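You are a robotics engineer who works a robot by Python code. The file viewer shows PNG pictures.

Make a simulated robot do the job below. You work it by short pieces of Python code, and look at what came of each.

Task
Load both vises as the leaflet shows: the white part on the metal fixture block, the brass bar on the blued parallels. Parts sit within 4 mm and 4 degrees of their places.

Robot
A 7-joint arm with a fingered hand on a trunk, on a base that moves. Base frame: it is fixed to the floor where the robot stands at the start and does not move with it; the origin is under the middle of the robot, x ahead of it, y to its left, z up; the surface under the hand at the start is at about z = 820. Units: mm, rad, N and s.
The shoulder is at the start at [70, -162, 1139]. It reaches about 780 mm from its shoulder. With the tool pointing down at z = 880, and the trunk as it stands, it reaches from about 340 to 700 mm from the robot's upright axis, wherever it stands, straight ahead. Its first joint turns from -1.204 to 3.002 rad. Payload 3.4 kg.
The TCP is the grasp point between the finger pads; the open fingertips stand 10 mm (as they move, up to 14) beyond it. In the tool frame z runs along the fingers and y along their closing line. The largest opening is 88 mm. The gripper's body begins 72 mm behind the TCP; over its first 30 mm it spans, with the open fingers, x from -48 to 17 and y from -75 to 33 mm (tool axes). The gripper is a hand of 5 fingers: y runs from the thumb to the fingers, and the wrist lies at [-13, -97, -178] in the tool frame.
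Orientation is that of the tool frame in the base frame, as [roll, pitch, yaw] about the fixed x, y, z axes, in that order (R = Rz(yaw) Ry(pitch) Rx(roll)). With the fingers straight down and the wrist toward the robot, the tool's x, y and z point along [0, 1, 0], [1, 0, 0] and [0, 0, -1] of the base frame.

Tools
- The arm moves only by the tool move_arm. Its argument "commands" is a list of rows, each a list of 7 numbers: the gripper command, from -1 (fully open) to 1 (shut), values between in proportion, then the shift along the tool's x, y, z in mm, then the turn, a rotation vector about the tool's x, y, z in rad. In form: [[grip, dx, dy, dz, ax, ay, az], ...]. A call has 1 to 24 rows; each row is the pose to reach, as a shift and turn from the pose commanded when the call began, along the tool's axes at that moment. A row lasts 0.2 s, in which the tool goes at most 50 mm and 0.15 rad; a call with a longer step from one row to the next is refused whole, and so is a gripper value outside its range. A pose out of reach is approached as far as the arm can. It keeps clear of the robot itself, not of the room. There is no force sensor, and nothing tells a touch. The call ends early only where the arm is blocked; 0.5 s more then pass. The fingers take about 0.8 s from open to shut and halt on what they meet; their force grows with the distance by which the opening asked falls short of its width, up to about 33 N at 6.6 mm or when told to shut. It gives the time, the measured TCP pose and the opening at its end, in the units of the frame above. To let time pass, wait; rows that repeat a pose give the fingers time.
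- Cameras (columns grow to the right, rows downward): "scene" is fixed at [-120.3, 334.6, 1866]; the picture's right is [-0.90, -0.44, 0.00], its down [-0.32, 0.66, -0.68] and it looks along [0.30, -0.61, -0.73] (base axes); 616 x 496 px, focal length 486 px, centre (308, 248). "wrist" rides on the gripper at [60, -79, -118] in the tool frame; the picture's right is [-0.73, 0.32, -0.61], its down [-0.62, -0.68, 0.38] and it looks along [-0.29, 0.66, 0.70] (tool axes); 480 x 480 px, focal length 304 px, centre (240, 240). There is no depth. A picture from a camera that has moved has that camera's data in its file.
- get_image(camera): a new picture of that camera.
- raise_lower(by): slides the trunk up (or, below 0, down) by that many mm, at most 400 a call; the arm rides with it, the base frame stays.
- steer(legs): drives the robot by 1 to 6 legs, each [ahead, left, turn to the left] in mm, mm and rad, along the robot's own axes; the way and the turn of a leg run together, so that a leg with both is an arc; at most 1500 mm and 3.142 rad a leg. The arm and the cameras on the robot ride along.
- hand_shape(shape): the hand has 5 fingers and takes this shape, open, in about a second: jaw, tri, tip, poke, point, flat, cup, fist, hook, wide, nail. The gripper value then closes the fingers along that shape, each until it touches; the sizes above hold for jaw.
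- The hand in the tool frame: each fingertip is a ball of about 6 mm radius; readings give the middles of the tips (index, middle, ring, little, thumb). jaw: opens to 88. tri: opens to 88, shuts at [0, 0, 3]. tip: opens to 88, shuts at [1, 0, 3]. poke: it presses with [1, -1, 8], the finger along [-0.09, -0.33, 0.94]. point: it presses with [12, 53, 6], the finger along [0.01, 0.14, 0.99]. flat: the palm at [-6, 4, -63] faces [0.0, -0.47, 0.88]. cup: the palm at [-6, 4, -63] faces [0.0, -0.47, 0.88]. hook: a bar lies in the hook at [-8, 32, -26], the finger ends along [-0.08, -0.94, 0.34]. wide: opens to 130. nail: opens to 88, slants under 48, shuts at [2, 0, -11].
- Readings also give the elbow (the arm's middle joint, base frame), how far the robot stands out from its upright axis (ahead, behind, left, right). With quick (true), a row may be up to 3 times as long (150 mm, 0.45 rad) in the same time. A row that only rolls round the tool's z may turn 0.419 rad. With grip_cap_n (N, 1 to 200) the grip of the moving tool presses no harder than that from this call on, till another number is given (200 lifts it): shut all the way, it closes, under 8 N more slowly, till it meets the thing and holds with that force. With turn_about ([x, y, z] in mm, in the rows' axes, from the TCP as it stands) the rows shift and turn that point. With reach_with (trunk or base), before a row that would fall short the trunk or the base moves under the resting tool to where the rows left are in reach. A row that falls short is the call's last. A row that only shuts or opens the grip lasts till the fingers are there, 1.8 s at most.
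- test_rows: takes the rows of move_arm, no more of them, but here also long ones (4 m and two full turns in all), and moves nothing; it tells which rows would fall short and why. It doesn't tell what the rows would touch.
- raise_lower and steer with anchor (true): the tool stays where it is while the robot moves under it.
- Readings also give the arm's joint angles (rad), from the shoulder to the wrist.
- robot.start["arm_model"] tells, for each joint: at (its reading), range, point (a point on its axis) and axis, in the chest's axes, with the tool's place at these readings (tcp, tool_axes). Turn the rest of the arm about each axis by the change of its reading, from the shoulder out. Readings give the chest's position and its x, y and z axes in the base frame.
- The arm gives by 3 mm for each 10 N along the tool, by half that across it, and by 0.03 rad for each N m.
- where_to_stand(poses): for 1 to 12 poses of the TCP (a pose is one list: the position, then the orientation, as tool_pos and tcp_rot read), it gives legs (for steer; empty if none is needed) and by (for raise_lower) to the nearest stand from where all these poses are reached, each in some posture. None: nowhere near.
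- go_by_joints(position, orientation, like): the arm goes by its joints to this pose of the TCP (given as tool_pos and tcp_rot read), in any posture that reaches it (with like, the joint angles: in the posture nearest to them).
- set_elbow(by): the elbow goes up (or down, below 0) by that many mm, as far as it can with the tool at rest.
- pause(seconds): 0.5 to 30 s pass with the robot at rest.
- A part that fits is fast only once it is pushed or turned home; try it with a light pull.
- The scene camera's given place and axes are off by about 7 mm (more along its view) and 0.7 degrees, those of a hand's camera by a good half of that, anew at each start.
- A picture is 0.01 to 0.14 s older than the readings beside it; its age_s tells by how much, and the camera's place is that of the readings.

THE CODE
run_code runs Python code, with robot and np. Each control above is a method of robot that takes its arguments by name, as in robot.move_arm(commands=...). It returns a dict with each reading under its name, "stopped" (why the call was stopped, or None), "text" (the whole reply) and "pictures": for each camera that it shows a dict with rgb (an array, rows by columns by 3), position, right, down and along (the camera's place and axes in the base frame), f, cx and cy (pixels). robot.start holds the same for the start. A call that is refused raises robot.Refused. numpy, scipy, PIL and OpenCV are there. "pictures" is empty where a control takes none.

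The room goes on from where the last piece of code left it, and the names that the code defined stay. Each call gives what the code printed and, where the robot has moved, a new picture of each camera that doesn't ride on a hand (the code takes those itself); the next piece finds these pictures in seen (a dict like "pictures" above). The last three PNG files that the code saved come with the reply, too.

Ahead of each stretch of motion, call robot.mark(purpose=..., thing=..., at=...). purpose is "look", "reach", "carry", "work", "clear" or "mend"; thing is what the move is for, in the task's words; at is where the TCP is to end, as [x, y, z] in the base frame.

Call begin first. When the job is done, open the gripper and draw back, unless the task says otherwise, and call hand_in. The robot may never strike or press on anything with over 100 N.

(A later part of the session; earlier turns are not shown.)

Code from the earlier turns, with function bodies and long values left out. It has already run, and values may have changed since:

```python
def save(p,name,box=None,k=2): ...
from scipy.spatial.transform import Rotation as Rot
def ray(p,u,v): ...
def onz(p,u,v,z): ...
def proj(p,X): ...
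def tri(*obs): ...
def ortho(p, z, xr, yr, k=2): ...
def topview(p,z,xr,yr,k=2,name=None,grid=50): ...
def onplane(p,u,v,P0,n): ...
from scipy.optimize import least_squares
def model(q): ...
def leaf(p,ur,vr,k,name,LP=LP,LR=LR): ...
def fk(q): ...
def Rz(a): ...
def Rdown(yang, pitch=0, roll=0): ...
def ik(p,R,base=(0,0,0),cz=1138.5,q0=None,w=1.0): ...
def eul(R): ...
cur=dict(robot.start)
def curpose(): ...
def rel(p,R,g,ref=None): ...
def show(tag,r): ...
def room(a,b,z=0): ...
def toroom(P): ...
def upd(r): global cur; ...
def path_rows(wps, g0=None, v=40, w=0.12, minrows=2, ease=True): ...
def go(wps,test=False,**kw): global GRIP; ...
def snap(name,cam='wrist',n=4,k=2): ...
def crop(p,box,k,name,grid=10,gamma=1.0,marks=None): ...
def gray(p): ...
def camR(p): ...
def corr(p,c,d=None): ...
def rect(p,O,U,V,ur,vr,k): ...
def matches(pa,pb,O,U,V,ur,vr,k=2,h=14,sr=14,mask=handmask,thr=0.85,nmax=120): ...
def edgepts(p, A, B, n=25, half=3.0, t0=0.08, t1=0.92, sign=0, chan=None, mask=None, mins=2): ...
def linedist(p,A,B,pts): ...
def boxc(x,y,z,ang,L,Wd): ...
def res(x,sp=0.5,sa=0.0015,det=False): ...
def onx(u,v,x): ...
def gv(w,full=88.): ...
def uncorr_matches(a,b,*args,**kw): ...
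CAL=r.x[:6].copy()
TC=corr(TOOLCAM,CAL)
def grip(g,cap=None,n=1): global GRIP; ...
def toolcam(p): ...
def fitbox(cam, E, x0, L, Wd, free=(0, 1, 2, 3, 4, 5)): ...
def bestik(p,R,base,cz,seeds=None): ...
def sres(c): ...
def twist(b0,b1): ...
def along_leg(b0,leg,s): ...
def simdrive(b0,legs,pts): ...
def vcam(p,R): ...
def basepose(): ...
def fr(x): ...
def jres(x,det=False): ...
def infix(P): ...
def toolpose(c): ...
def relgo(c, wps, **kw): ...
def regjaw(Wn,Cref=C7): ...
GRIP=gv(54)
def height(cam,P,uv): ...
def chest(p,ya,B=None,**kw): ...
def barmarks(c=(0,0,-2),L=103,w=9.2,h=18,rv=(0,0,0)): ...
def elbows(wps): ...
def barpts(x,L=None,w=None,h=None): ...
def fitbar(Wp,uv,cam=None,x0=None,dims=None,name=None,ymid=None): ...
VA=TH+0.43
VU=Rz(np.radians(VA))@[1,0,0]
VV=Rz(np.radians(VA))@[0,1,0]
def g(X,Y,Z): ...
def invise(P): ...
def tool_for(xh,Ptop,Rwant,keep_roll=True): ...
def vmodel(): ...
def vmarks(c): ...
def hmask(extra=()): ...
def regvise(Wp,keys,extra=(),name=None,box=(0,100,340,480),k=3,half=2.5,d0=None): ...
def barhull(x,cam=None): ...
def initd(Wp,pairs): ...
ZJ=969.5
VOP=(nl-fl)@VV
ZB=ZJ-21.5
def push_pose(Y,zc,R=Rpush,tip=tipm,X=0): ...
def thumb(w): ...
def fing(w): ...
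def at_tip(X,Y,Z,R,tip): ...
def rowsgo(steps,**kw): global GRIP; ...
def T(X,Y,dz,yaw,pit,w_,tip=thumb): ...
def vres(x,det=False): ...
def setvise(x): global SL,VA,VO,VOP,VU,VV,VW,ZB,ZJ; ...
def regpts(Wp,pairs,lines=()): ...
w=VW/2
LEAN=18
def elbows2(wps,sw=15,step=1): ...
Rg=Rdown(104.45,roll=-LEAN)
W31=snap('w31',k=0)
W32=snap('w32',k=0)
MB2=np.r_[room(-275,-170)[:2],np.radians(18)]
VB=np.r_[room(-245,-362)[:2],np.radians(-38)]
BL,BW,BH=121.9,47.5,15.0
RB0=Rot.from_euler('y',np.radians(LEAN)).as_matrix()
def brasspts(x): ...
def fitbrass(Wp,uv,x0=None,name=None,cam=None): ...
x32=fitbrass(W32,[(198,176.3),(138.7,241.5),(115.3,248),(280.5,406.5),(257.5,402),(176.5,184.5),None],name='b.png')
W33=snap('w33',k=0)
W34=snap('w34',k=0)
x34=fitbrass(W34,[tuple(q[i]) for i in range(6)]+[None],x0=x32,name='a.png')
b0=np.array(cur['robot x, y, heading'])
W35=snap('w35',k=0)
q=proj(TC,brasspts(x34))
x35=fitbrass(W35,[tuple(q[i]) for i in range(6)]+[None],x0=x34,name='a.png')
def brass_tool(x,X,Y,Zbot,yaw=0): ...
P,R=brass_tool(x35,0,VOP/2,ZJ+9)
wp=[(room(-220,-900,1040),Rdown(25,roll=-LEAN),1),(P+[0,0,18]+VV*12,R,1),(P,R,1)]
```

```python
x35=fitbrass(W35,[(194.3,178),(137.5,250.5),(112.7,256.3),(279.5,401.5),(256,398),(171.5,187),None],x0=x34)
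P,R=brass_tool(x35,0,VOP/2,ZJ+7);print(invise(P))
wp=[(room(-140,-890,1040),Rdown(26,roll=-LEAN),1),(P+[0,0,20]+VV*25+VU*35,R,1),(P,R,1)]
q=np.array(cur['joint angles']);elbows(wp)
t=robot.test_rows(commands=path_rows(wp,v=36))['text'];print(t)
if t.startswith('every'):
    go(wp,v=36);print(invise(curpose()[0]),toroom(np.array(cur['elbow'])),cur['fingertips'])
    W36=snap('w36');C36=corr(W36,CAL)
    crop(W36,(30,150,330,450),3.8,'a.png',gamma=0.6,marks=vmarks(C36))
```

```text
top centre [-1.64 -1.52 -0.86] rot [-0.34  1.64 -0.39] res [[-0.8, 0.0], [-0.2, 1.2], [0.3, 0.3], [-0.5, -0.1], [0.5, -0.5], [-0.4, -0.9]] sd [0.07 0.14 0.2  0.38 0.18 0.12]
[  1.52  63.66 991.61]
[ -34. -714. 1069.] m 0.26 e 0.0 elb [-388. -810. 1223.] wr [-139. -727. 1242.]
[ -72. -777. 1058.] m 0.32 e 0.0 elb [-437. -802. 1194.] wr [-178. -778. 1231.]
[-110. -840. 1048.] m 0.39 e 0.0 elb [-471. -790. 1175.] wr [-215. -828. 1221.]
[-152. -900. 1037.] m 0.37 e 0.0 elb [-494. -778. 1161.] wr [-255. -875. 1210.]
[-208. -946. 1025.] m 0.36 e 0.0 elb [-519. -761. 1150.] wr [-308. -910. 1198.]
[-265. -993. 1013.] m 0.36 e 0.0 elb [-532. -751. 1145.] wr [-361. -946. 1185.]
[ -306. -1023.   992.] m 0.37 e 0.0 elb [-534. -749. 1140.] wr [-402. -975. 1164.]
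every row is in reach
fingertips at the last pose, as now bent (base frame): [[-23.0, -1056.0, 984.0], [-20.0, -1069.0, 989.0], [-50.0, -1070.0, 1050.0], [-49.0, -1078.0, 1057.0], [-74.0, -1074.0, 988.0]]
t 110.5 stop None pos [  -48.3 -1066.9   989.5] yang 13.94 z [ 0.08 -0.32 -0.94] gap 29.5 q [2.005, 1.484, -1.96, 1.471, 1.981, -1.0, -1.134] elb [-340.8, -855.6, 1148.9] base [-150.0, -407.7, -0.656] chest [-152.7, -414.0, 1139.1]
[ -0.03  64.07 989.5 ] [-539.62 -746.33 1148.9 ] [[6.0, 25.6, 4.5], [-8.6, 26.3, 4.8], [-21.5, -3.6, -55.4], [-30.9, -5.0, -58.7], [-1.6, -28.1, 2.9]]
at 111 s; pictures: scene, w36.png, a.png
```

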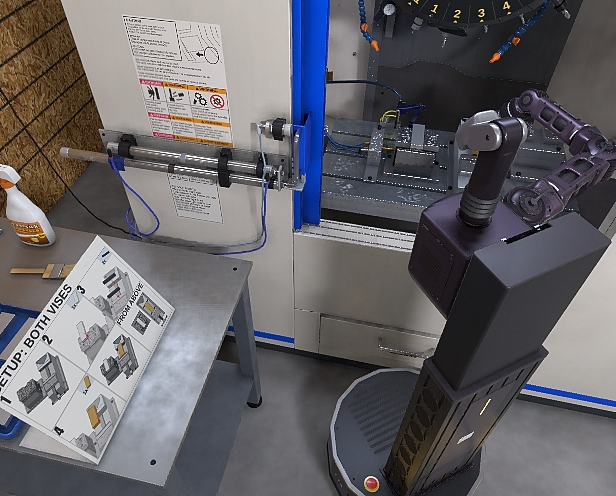

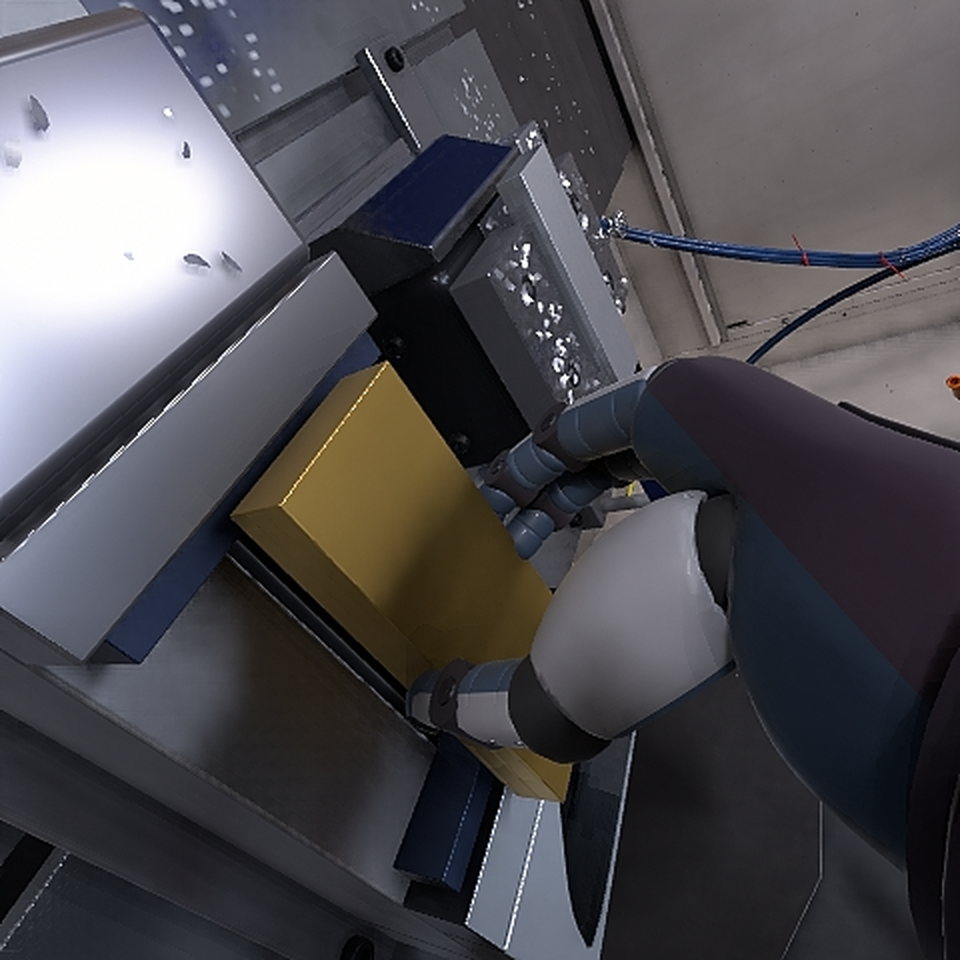

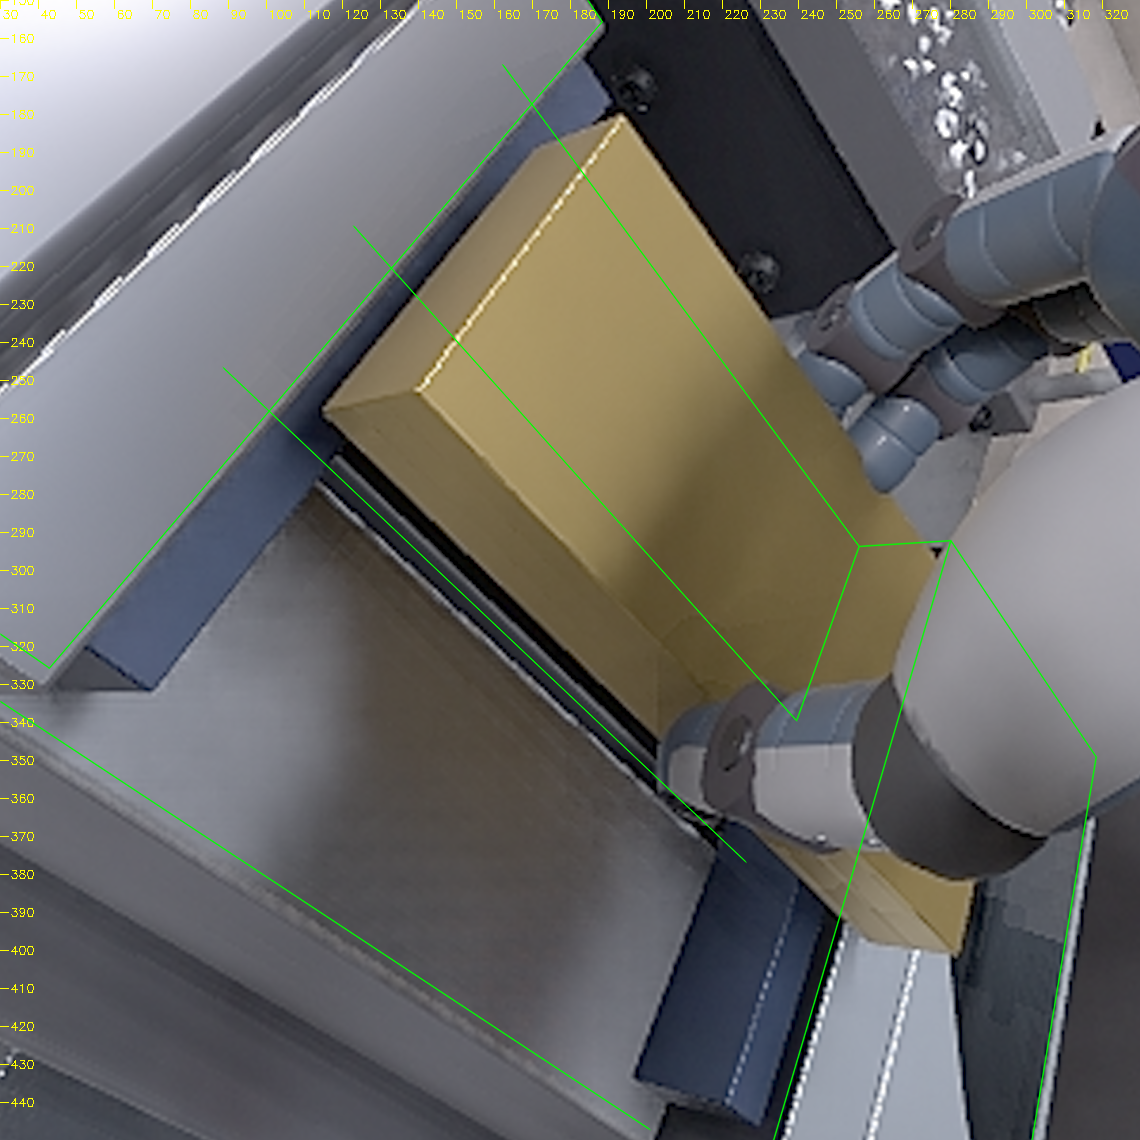

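```python
crop(W36,(0,290,100,360),11,'a.png',gamma=0.55,grid=5)
crop(W36,(155,115,215,195),13,'b.png',gamma=0.55,grid=5)
crop(W36,(185,360,310,480),9,'c.png',gamma=0.55,grid=5)
```

```text
at 111 s; pictures: a.png, b.png, c.png
```

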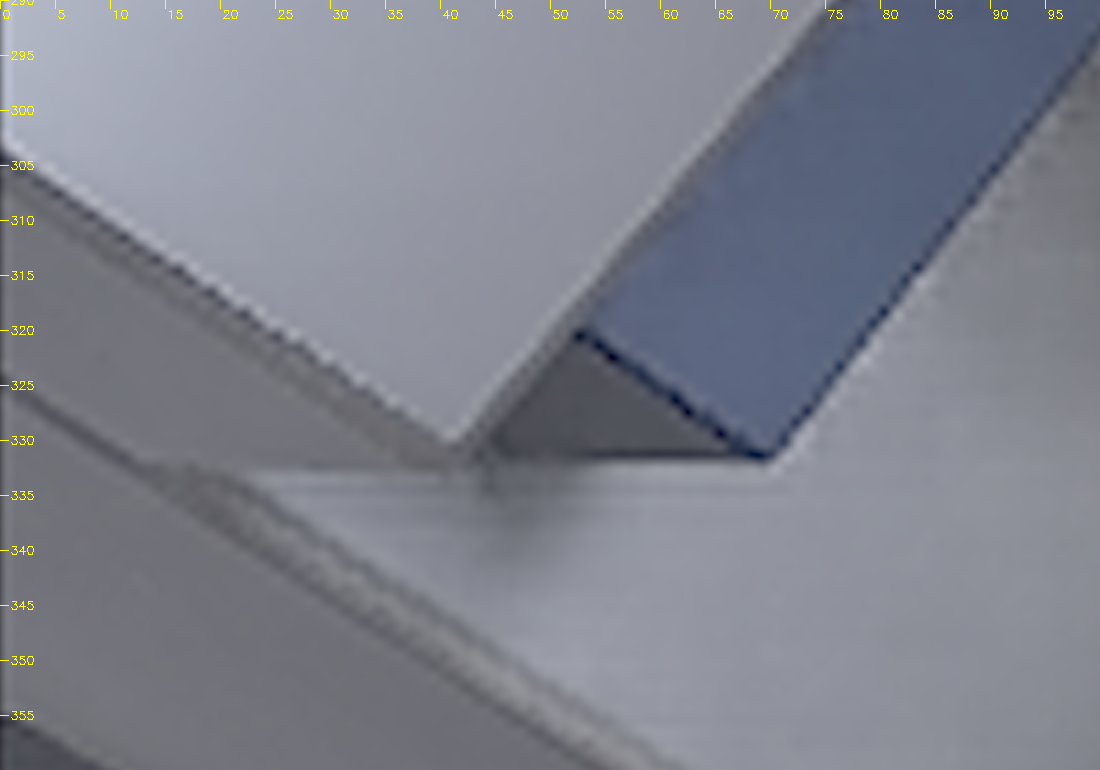

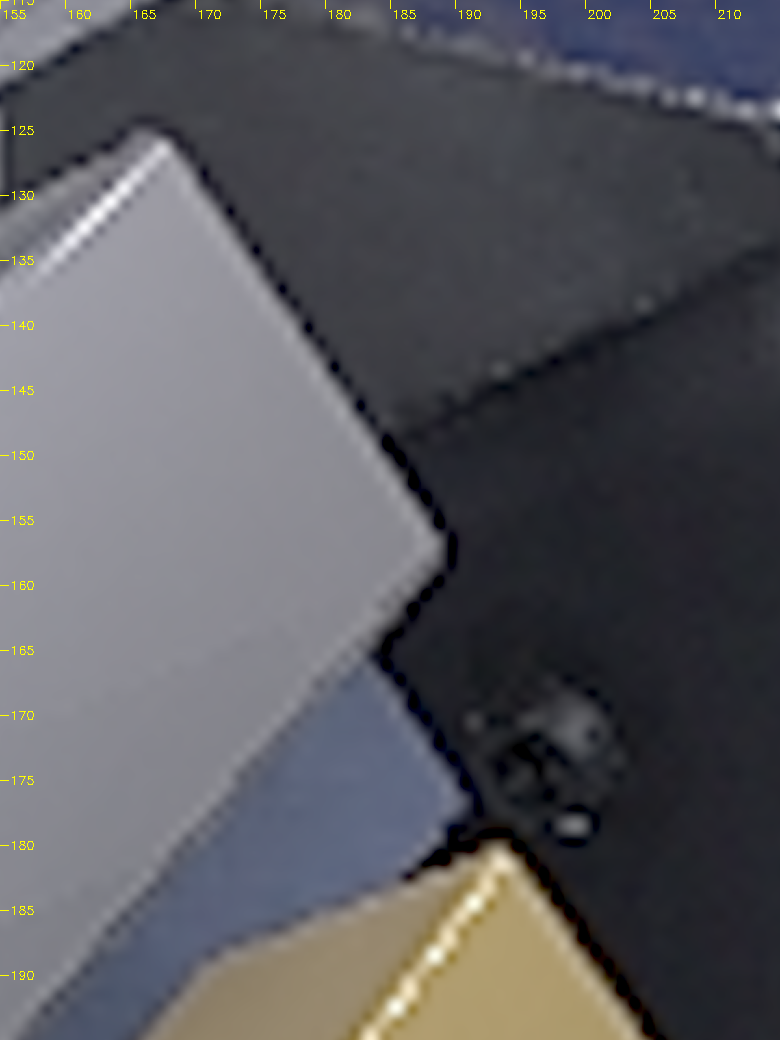

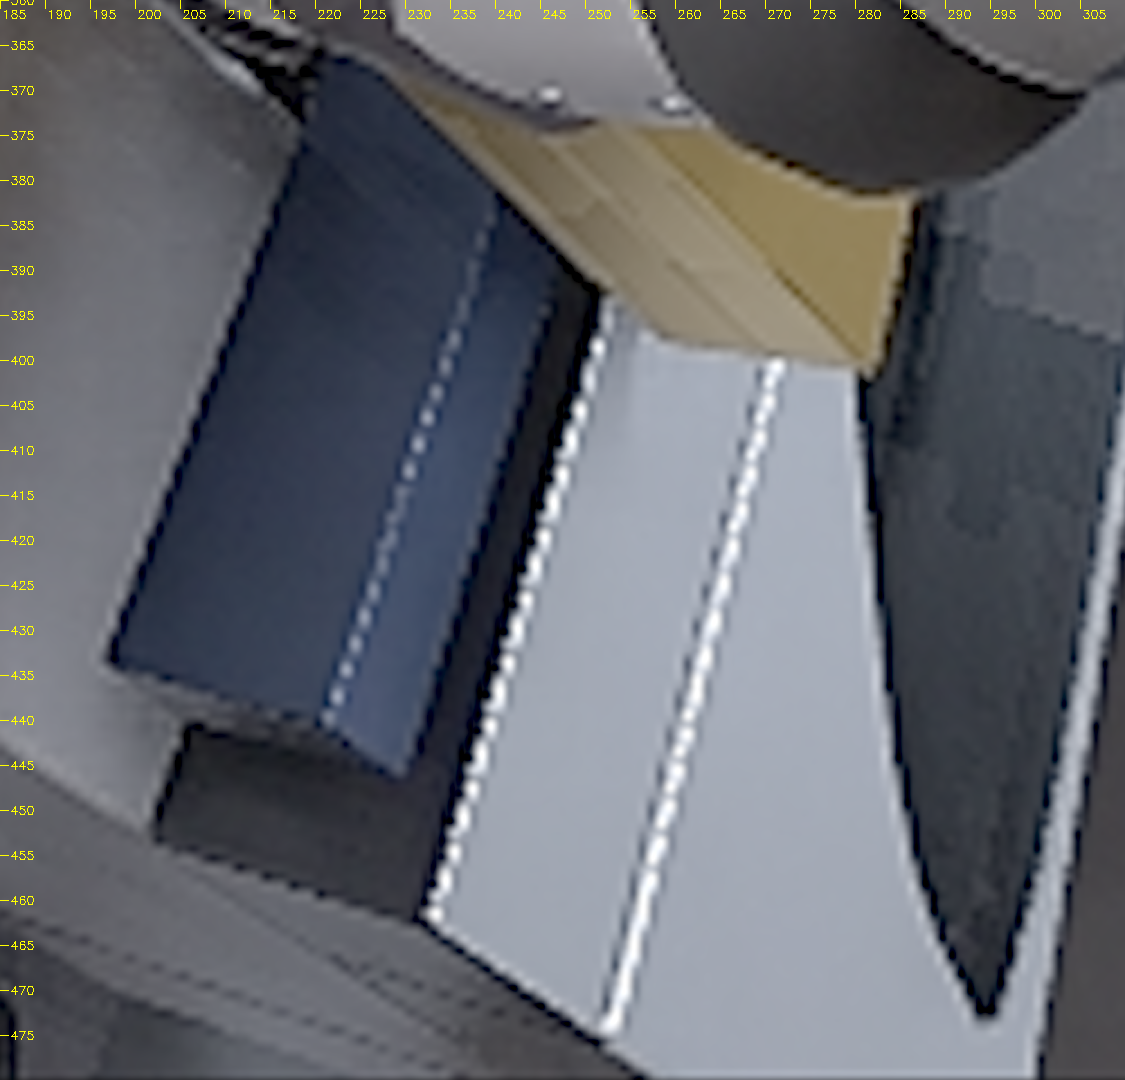

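```python
C36=regpts(W36,[(g(-w,VOP,ZJ),(41.8,331.7)),(g(w,VOP,ZJ),(189.7,157)),(g(-w,0,ZJ),(231.7,463)),(g(-w,0,ZB),(202,453))],[(g(w,0,ZJ),g(-w,0,ZJ),[(251.3,392.5)]),(g(w,VOP,ZJ),g(-w,VOP,ZJ),[(52.5,319.5),(75.5,291),(183.3,165)])])
x36=fitbrass(W36,[(193.7,179.7),(139.3,252.7),(114.7,258.3),(282,401.7),(257.7,397.7),(171,188.5),None],x0=x35,name='a.png')
p,R=toolpose(C36);print(invise(p));B=invise(p+brasspts(x36)@R.T);print(B)
print('near parallel',invise(onz(C36,69.7,332,ZB+18.1)),invise(onz(C36,191.7,177,ZB+18.1)),'far',invise(onz(C36,196.7,433.7,ZB)),invise(onz(C36,221,440.5,ZB+18.1)),invise(onz(C36,230,446.5,ZB+18.1)))
Rb=R@RB0@Rot.from_rotvec(x36[3:]).as_matrix();print('bar vs level',np.degrees(Rot.from_matrix(Rdown(VA).T@Rb).as_rotvec()),invise(p+R@x36[:3]))
```

```text
reg [-0.19 -0.13  0.18] [ 1.5   1.09 -1.91] res [-0.3 -0.  -0.2  0.6  0.5 -0.4 -0.9 -0.5  1.3 -0.5  0.5 -0.1]
top centre [-2.66 -1.21 -0.73] rot [ 0.07  0.81 -0.38] res [[-0.0, 0.2], [-0.6, 0.5], [0.0, 0.2], [-0.2, 0.3], [1.6, 0.7], [0.6, -0.2]] sd [0.07 0.14 0.21 0.43 0.21 0.13]
[  2.89  64.93 990.21]
[[ 25.25 123.69 990.9 ]
 [-22.25 123.56 991.08]
 [-22.3  123.36 976.08]
 [-21.9    1.67 992.67]
 [-21.96   1.47 977.67]
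 [ 25.2  123.49 975.91]
 [ 25.6    1.8  992.49]]
near parallel [-49.83 115.37 966.77] [ 52.54 114.89 966.77] far [-49.11   9.41 948.67] [-49.17   9.75 966.77] [-48.92   0.19 966.77]
bar vs level [ 0.21 -0.75 -0.16] [  1.68  62.68 991.79]
at 111 s; pictures: a.png
```

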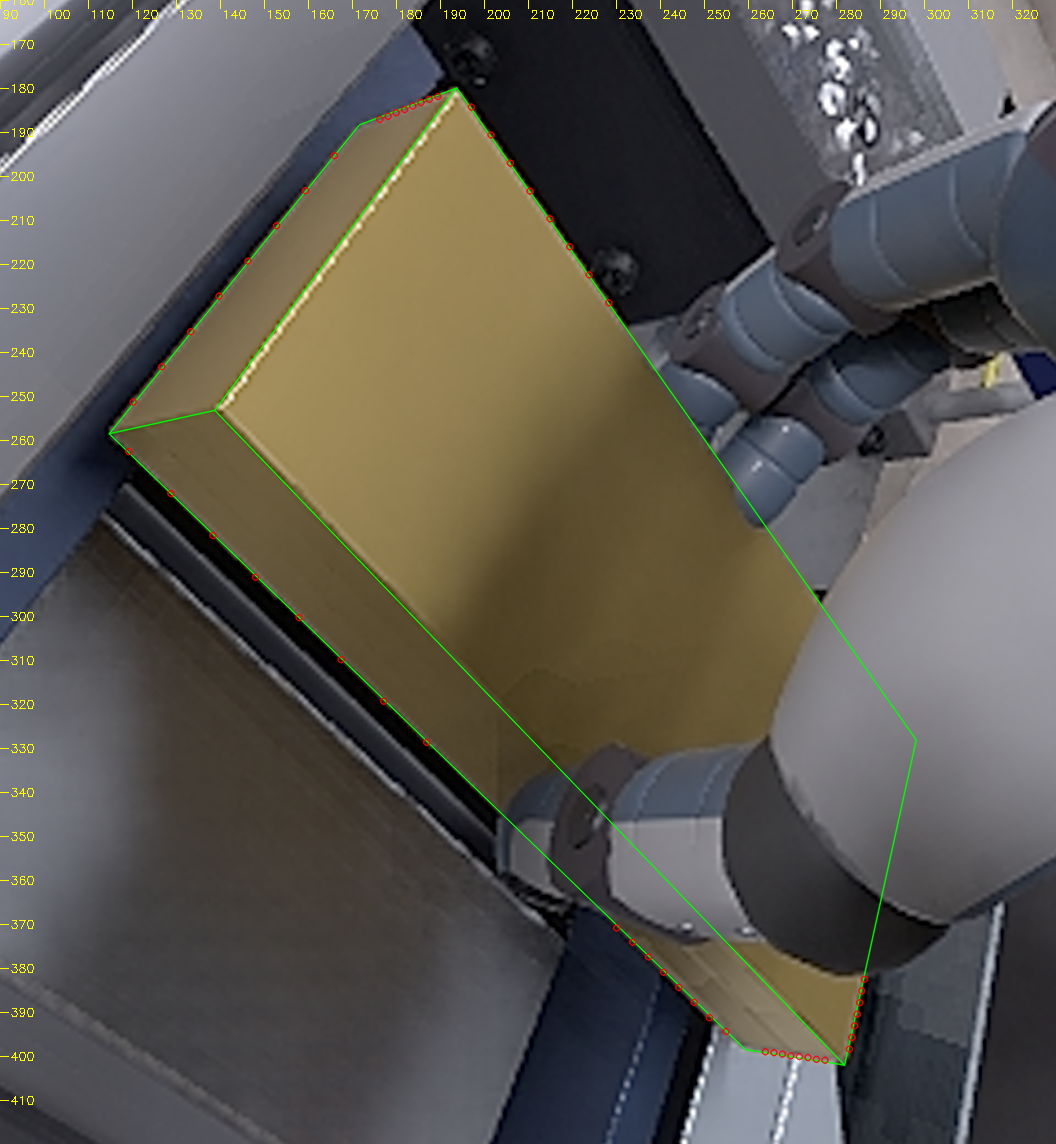

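```python
import inspect
print(GRIP, x36)
print(curpose())
print(toolpose(C36))
```

```text
1.0 [-2.66 -1.21 -0.73  0.    0.01 -0.01]
(array([  -48.3, -1066.9,   989.5]), array([[-0.23,  0.97,  0.08],
       [ 0.91,  0.24, -0.32],
       [-0.33, -0.  , -0.94]]))
(array([  -45.68, -1065.35,   990.21]), array([[-0.23,  0.97,  0.08],
       [ 0.91,  0.24, -0.33],
       [-0.33, -0.  , -0.94]]))
at 111 s; pictures: none, as the robot has not moved
```

```python
p36,R36=toolpose(C36)
P,R=brass_tool(x36,0,62.4,969.0)
print(invise(p36),invise(P),np.degrees(Rot.from_matrix(R36.T@R).as_rotvec()))
robot.mark(purpose='carry',thing='brass bar',at=[float(v) for v in P+(curpose()[0]-p36)-[0,0,3]])
r=relgo(C36,[(P,R,1)],v=4)
print(r['text'])
W37=snap('W37')
crop(W37,(20,140,330,480),3.2,'W37c.png',gamma=0.7)
```

```text
[  2.89  64.93 990.21] [  1.23  64.67 982.46] [-0.15  0.75  0.22]
t 112.0 stop None pos [  -48.9 -1066.9   982.3] yang 13.76 z [ 0.07 -0.31 -0.95] gap 29.5 q [1.988, 1.48, -1.965, 1.459, 1.997, -0.991, -1.15] elb [-338.0, -853.5, 1151.3] base [-150.0, -407.7, -0.656] chest [-152.7, -414.1, 1139.1]
clock: 112.0
tool_pos: [-48.9, -1066.9, 982.3]
tcp_rot: [-3.135, 0.328, 1.813]
finger_gap: 29.5
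shape: tri
fingertips: [[6.0, 25.6, 4.5], [-8.6, 26.3, 4.8], [-21.5, -3.6, -55.4], [-30.9, -5.0, -58.7], [-1.6, -28.1, 2.9]]
joint angles: [1.988, 1.48, -1.965, 1.459, 1.997, -0.991, -1.15]
elbow: [-338.0, -853.5, 1151.3]
joints allow a turn about the tool's z of: [1.92, -0.698]
trunk travel left (down, up): [-626.0, 314.0]
robot x, y, heading: [-150.0, -407.7, -0.656]
stands out: [520.0, 261.0, 261.0, 558.0]
chest position: [-152.7, -414.1, 1139.1]
chest axes: [[0.7937, -0.6083, -0.0012], [0.6083, 0.7937, 0.0035], [-0.0012, -0.0035, 1.0]]
at 112 s; pictures: scene, W37.png, W37c.png
```

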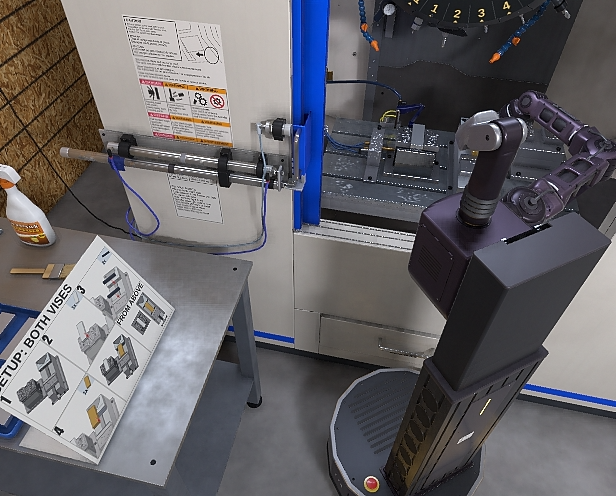

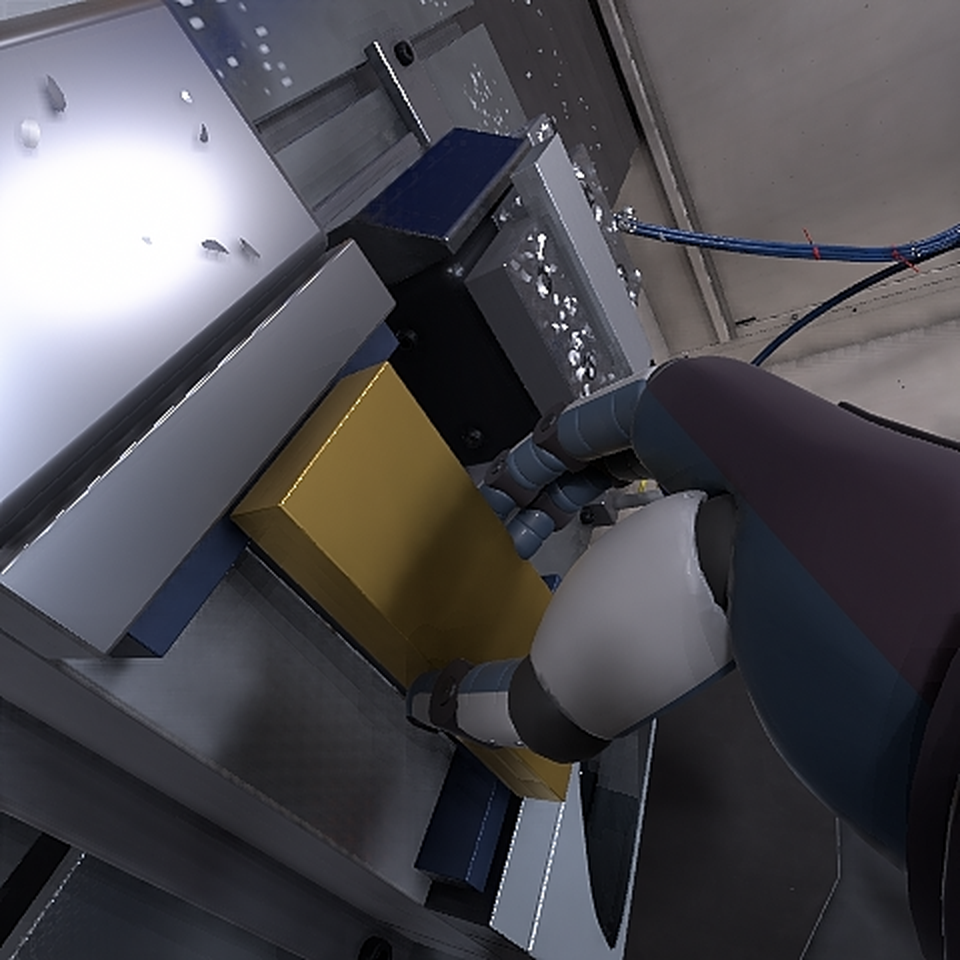

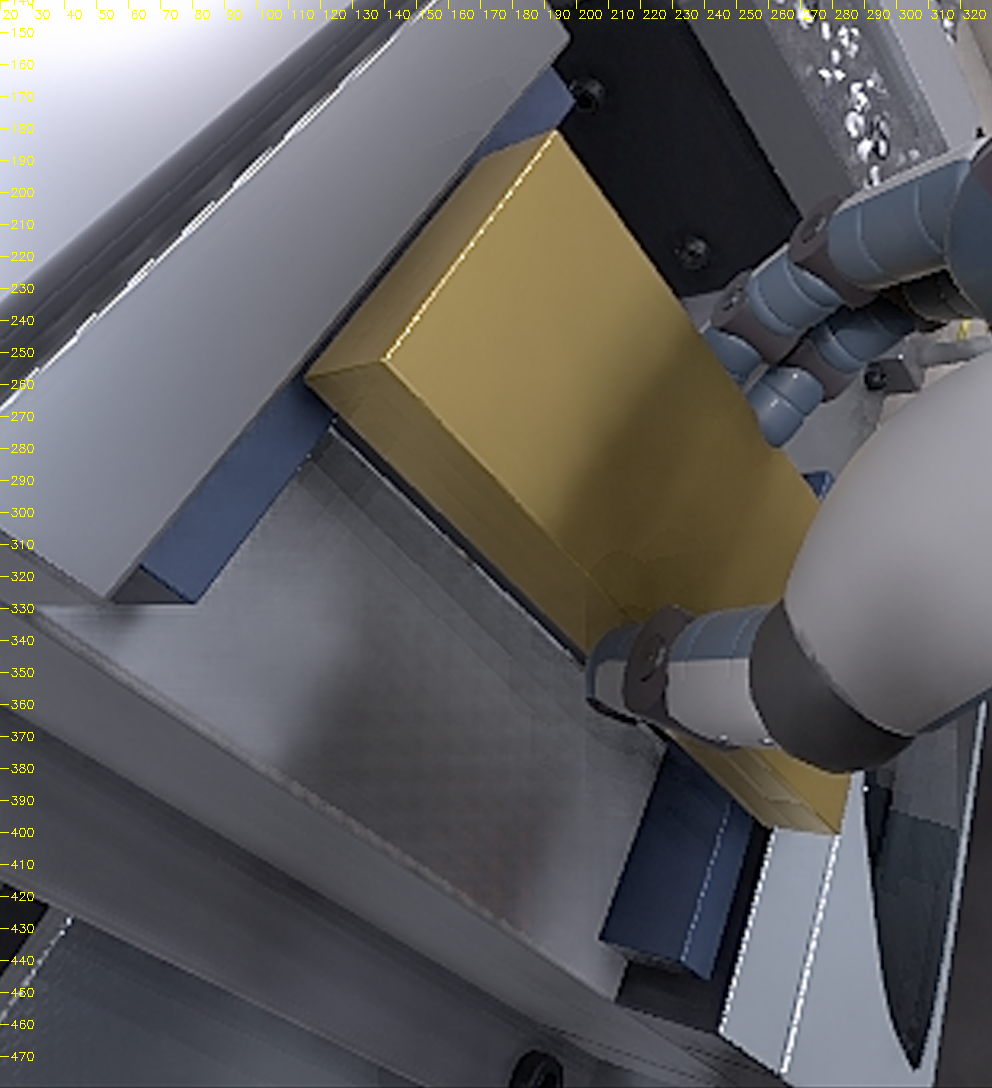

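```python
crop(W37,(195,370,305,480),9,'a.png',gamma=0.7)
crop(W37,(30,230,150,350),8,'b.png',gamma=0.7)
crop(W37,(140,130,230,220),10,'c.png',gamma=0.7)
print(proj(C36,np.array([g(w,VOP,ZJ),g(-w,VOP,ZJ),g(w,0,ZJ),g(w,0,ZB)])), proj(C36,np.array([g(-w,VOP,ZJ),g(w,VOP,ZJ),g(-w,0,ZJ),g(-w,0,ZB)])))
```

```text
[[189.53 157.56]
 [ 41.53 331.69]
 [281.04 295.1 ]
 [256.62 296.45]] [[ 41.53 331.69]
 [189.53 157.56]
 [232.15 462.63]
 [201.07 452.54]]
at 112 s; pictures: a.png, b.png, c.png
```

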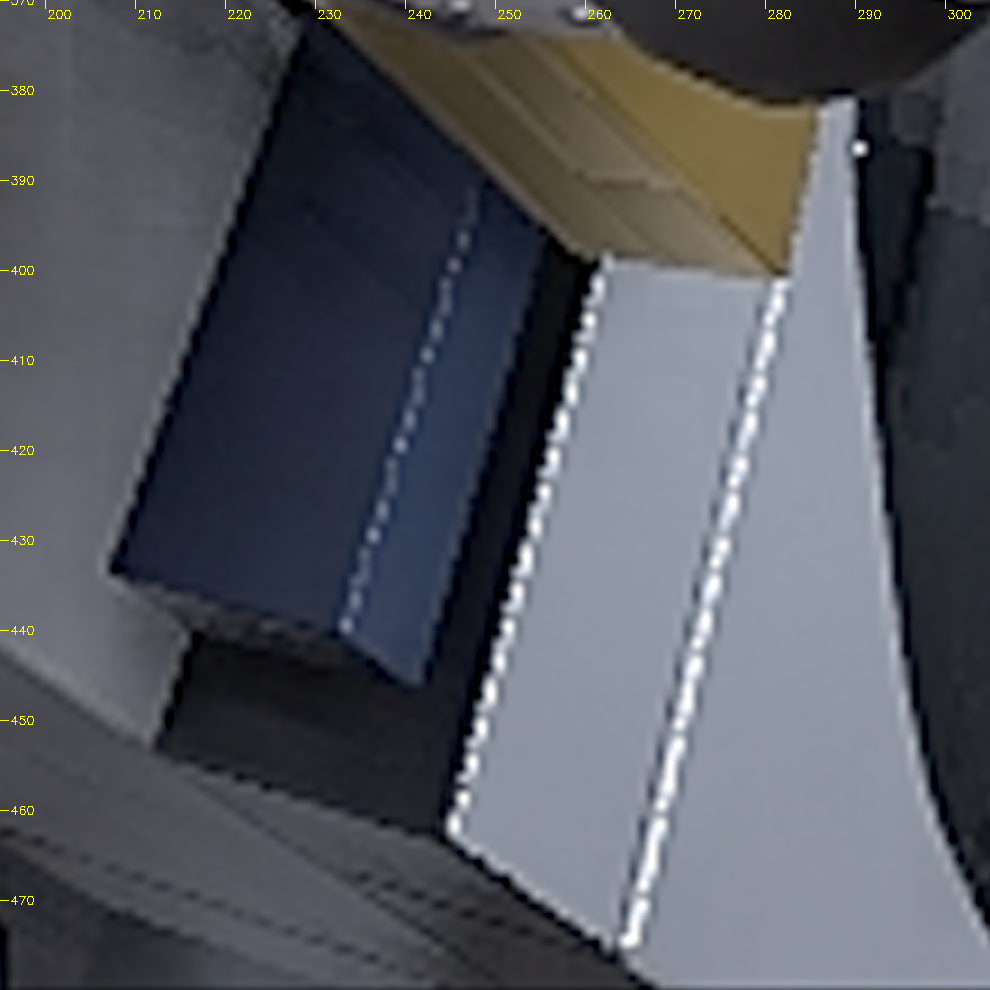

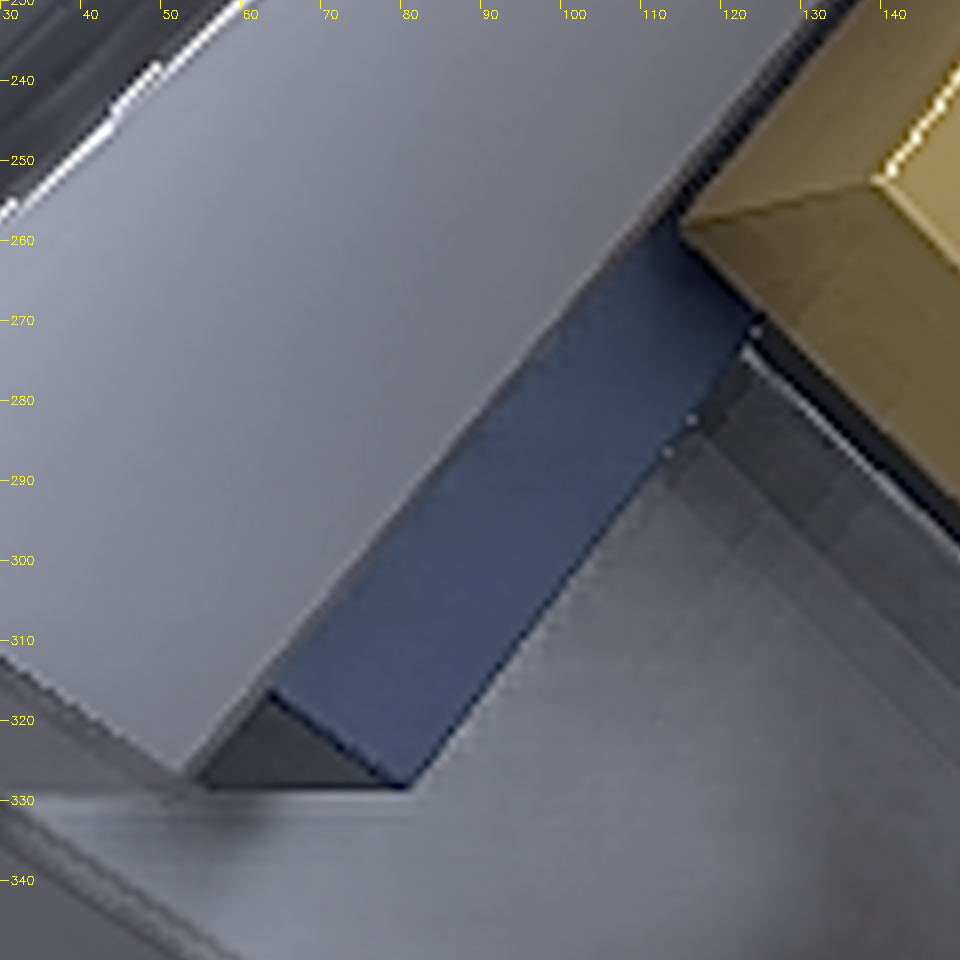

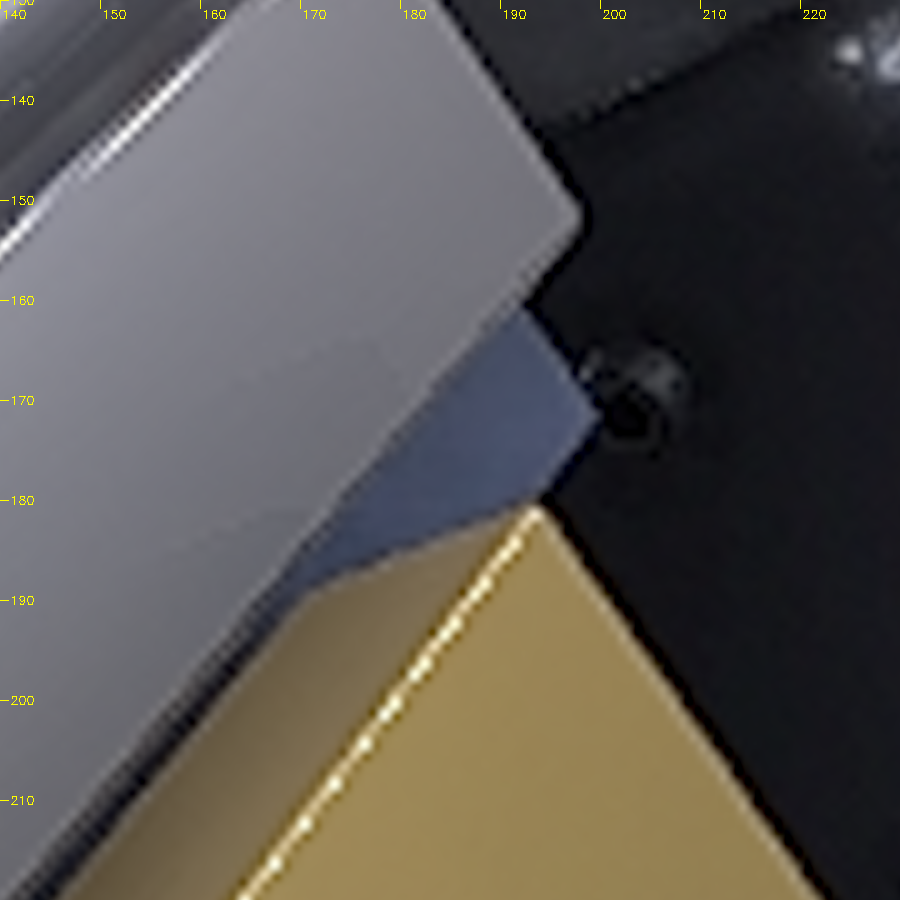

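```python
C37=regpts(W37,[(g(-w,VOP,ZJ),(53.3,327.2)),(g(w,VOP,ZJ),(198.8,151.5)),(g(-w,0,ZJ),(245,462.6)),(g(-w,0,ZB),(212,453))])
x37=fitbrass(W37,[(193.7,180.2),(139.7,252.5),(114.9,258.3),(282,401),(258,398),(170.8,189),None],x0=x36,name='a.png')
def report(C,x):
    p,R=toolpose(C)
    print('TCP',invise(p))
    for n,q in zip(['A_top','D_top','D_bot','far_top','far_bot','A_bot','farA_top'],brasspts(x)): print(n,invise(p+R@q))
    print('centre',invise(p+R@x[:3]))
report(C37,x37)
```

```text
reg [-0.13 -0.11  0.16] [ 1.4   0.67 -0.91] res [-0.2 -0.   0.   0.3 -0.1  0.2  0.5 -0.4]
top centre [-2.73 -1.09 -0.55] rot [ 0.18  0.77 -0.38] res [[-0.1, -0.1], [-0.8, 0.7], [0.0, 0.3], [-0.1, 0.8], [1.4, 0.4], [0.7, -0.5]] sd [0.07 0.13 0.21 0.45 0.22 0.13]
TCP [  1.4   64.3  982.94]
A_top [ 23.93 122.9  984.06]
D_top [-23.57 122.8  984.41]
D_bot [-23.68 122.77 969.41]
far_top [-23.32   0.9  984.65]
far_bot [-23.43   0.87 969.65]
A_bot [ 23.82 122.87 969.06]
farA_top [ 24.18   1.   984.29]
centre [  0.31  61.9  984.35]
at 112 s; pictures: a.png
```

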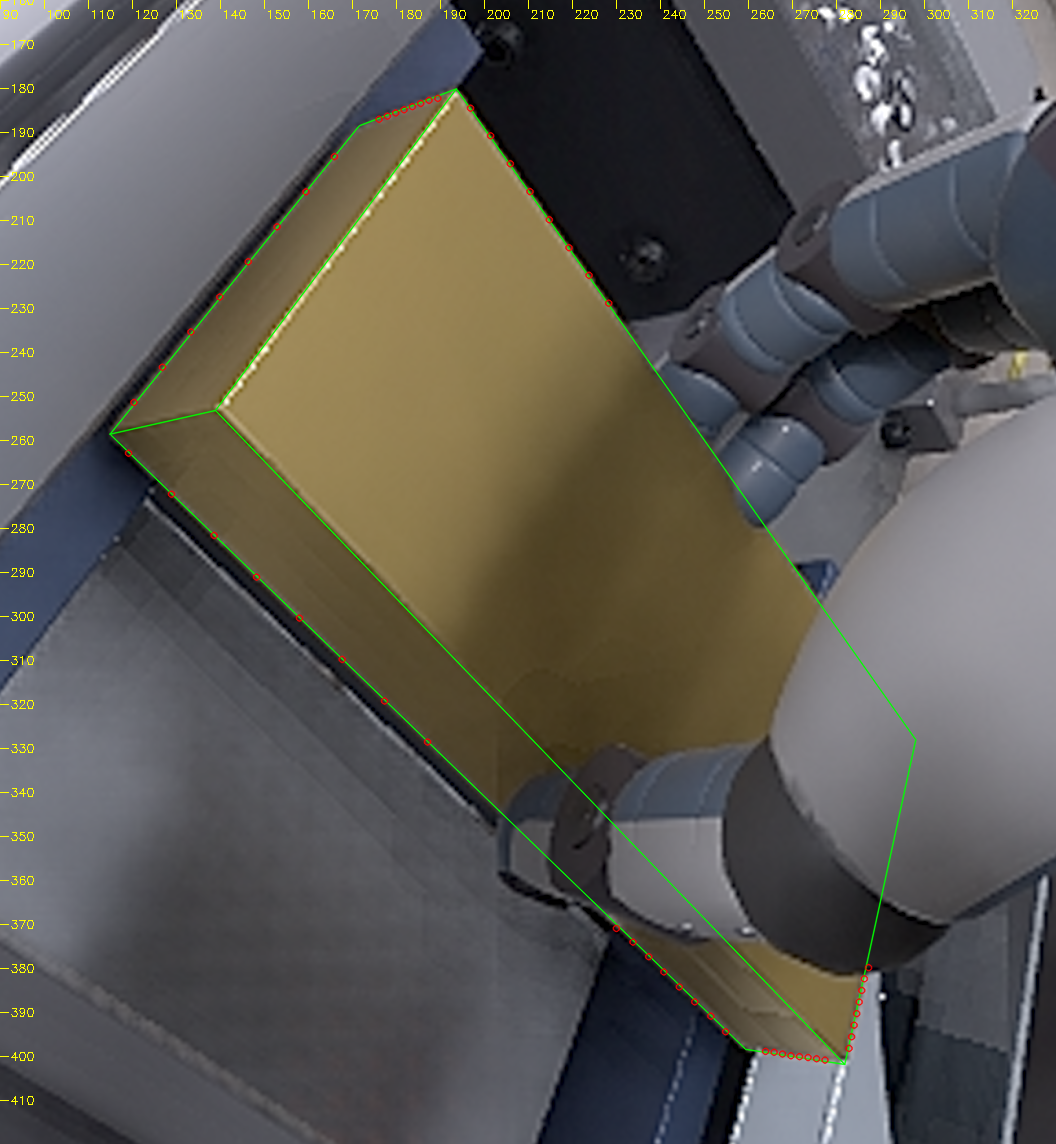

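```python
p37,R37=toolpose(C37)
d=g(-0.2,0.4,0)-g(0,0,0)+np.array([0,0,-4.6])
r=relgo(C37,[(p37+d,R37,1)],v=2.5)
print(r['text'].split('\n')[0])
W38=snap('W38',k=0)
crop(W38,(20,140,330,480),3.2,'W38c.png',gamma=0.7)
crop(W38,(195,370,305,480),9,'a.png',gamma=0.7)
crop(W38,(30,230,150,350),8,'b.png',gamma=0.7)
```

```text
t 112.7 stop None pos [  -47.7 -1067.    980.2] yang 13.76 z [ 0.07 -0.31 -0.95] gap 29.5 q [1.977, 1.48, -1.967, 1.459, 2.0, -0.979, -1.155] elb [-337.7, -857.7, 1149.3] base [-150.0, -407.7, -0.656] chest [-152.8, -414.0, 1139.1]
clock: 112.7
at 113 s; pictures: scene, W38c.png, a.png, b.png
```

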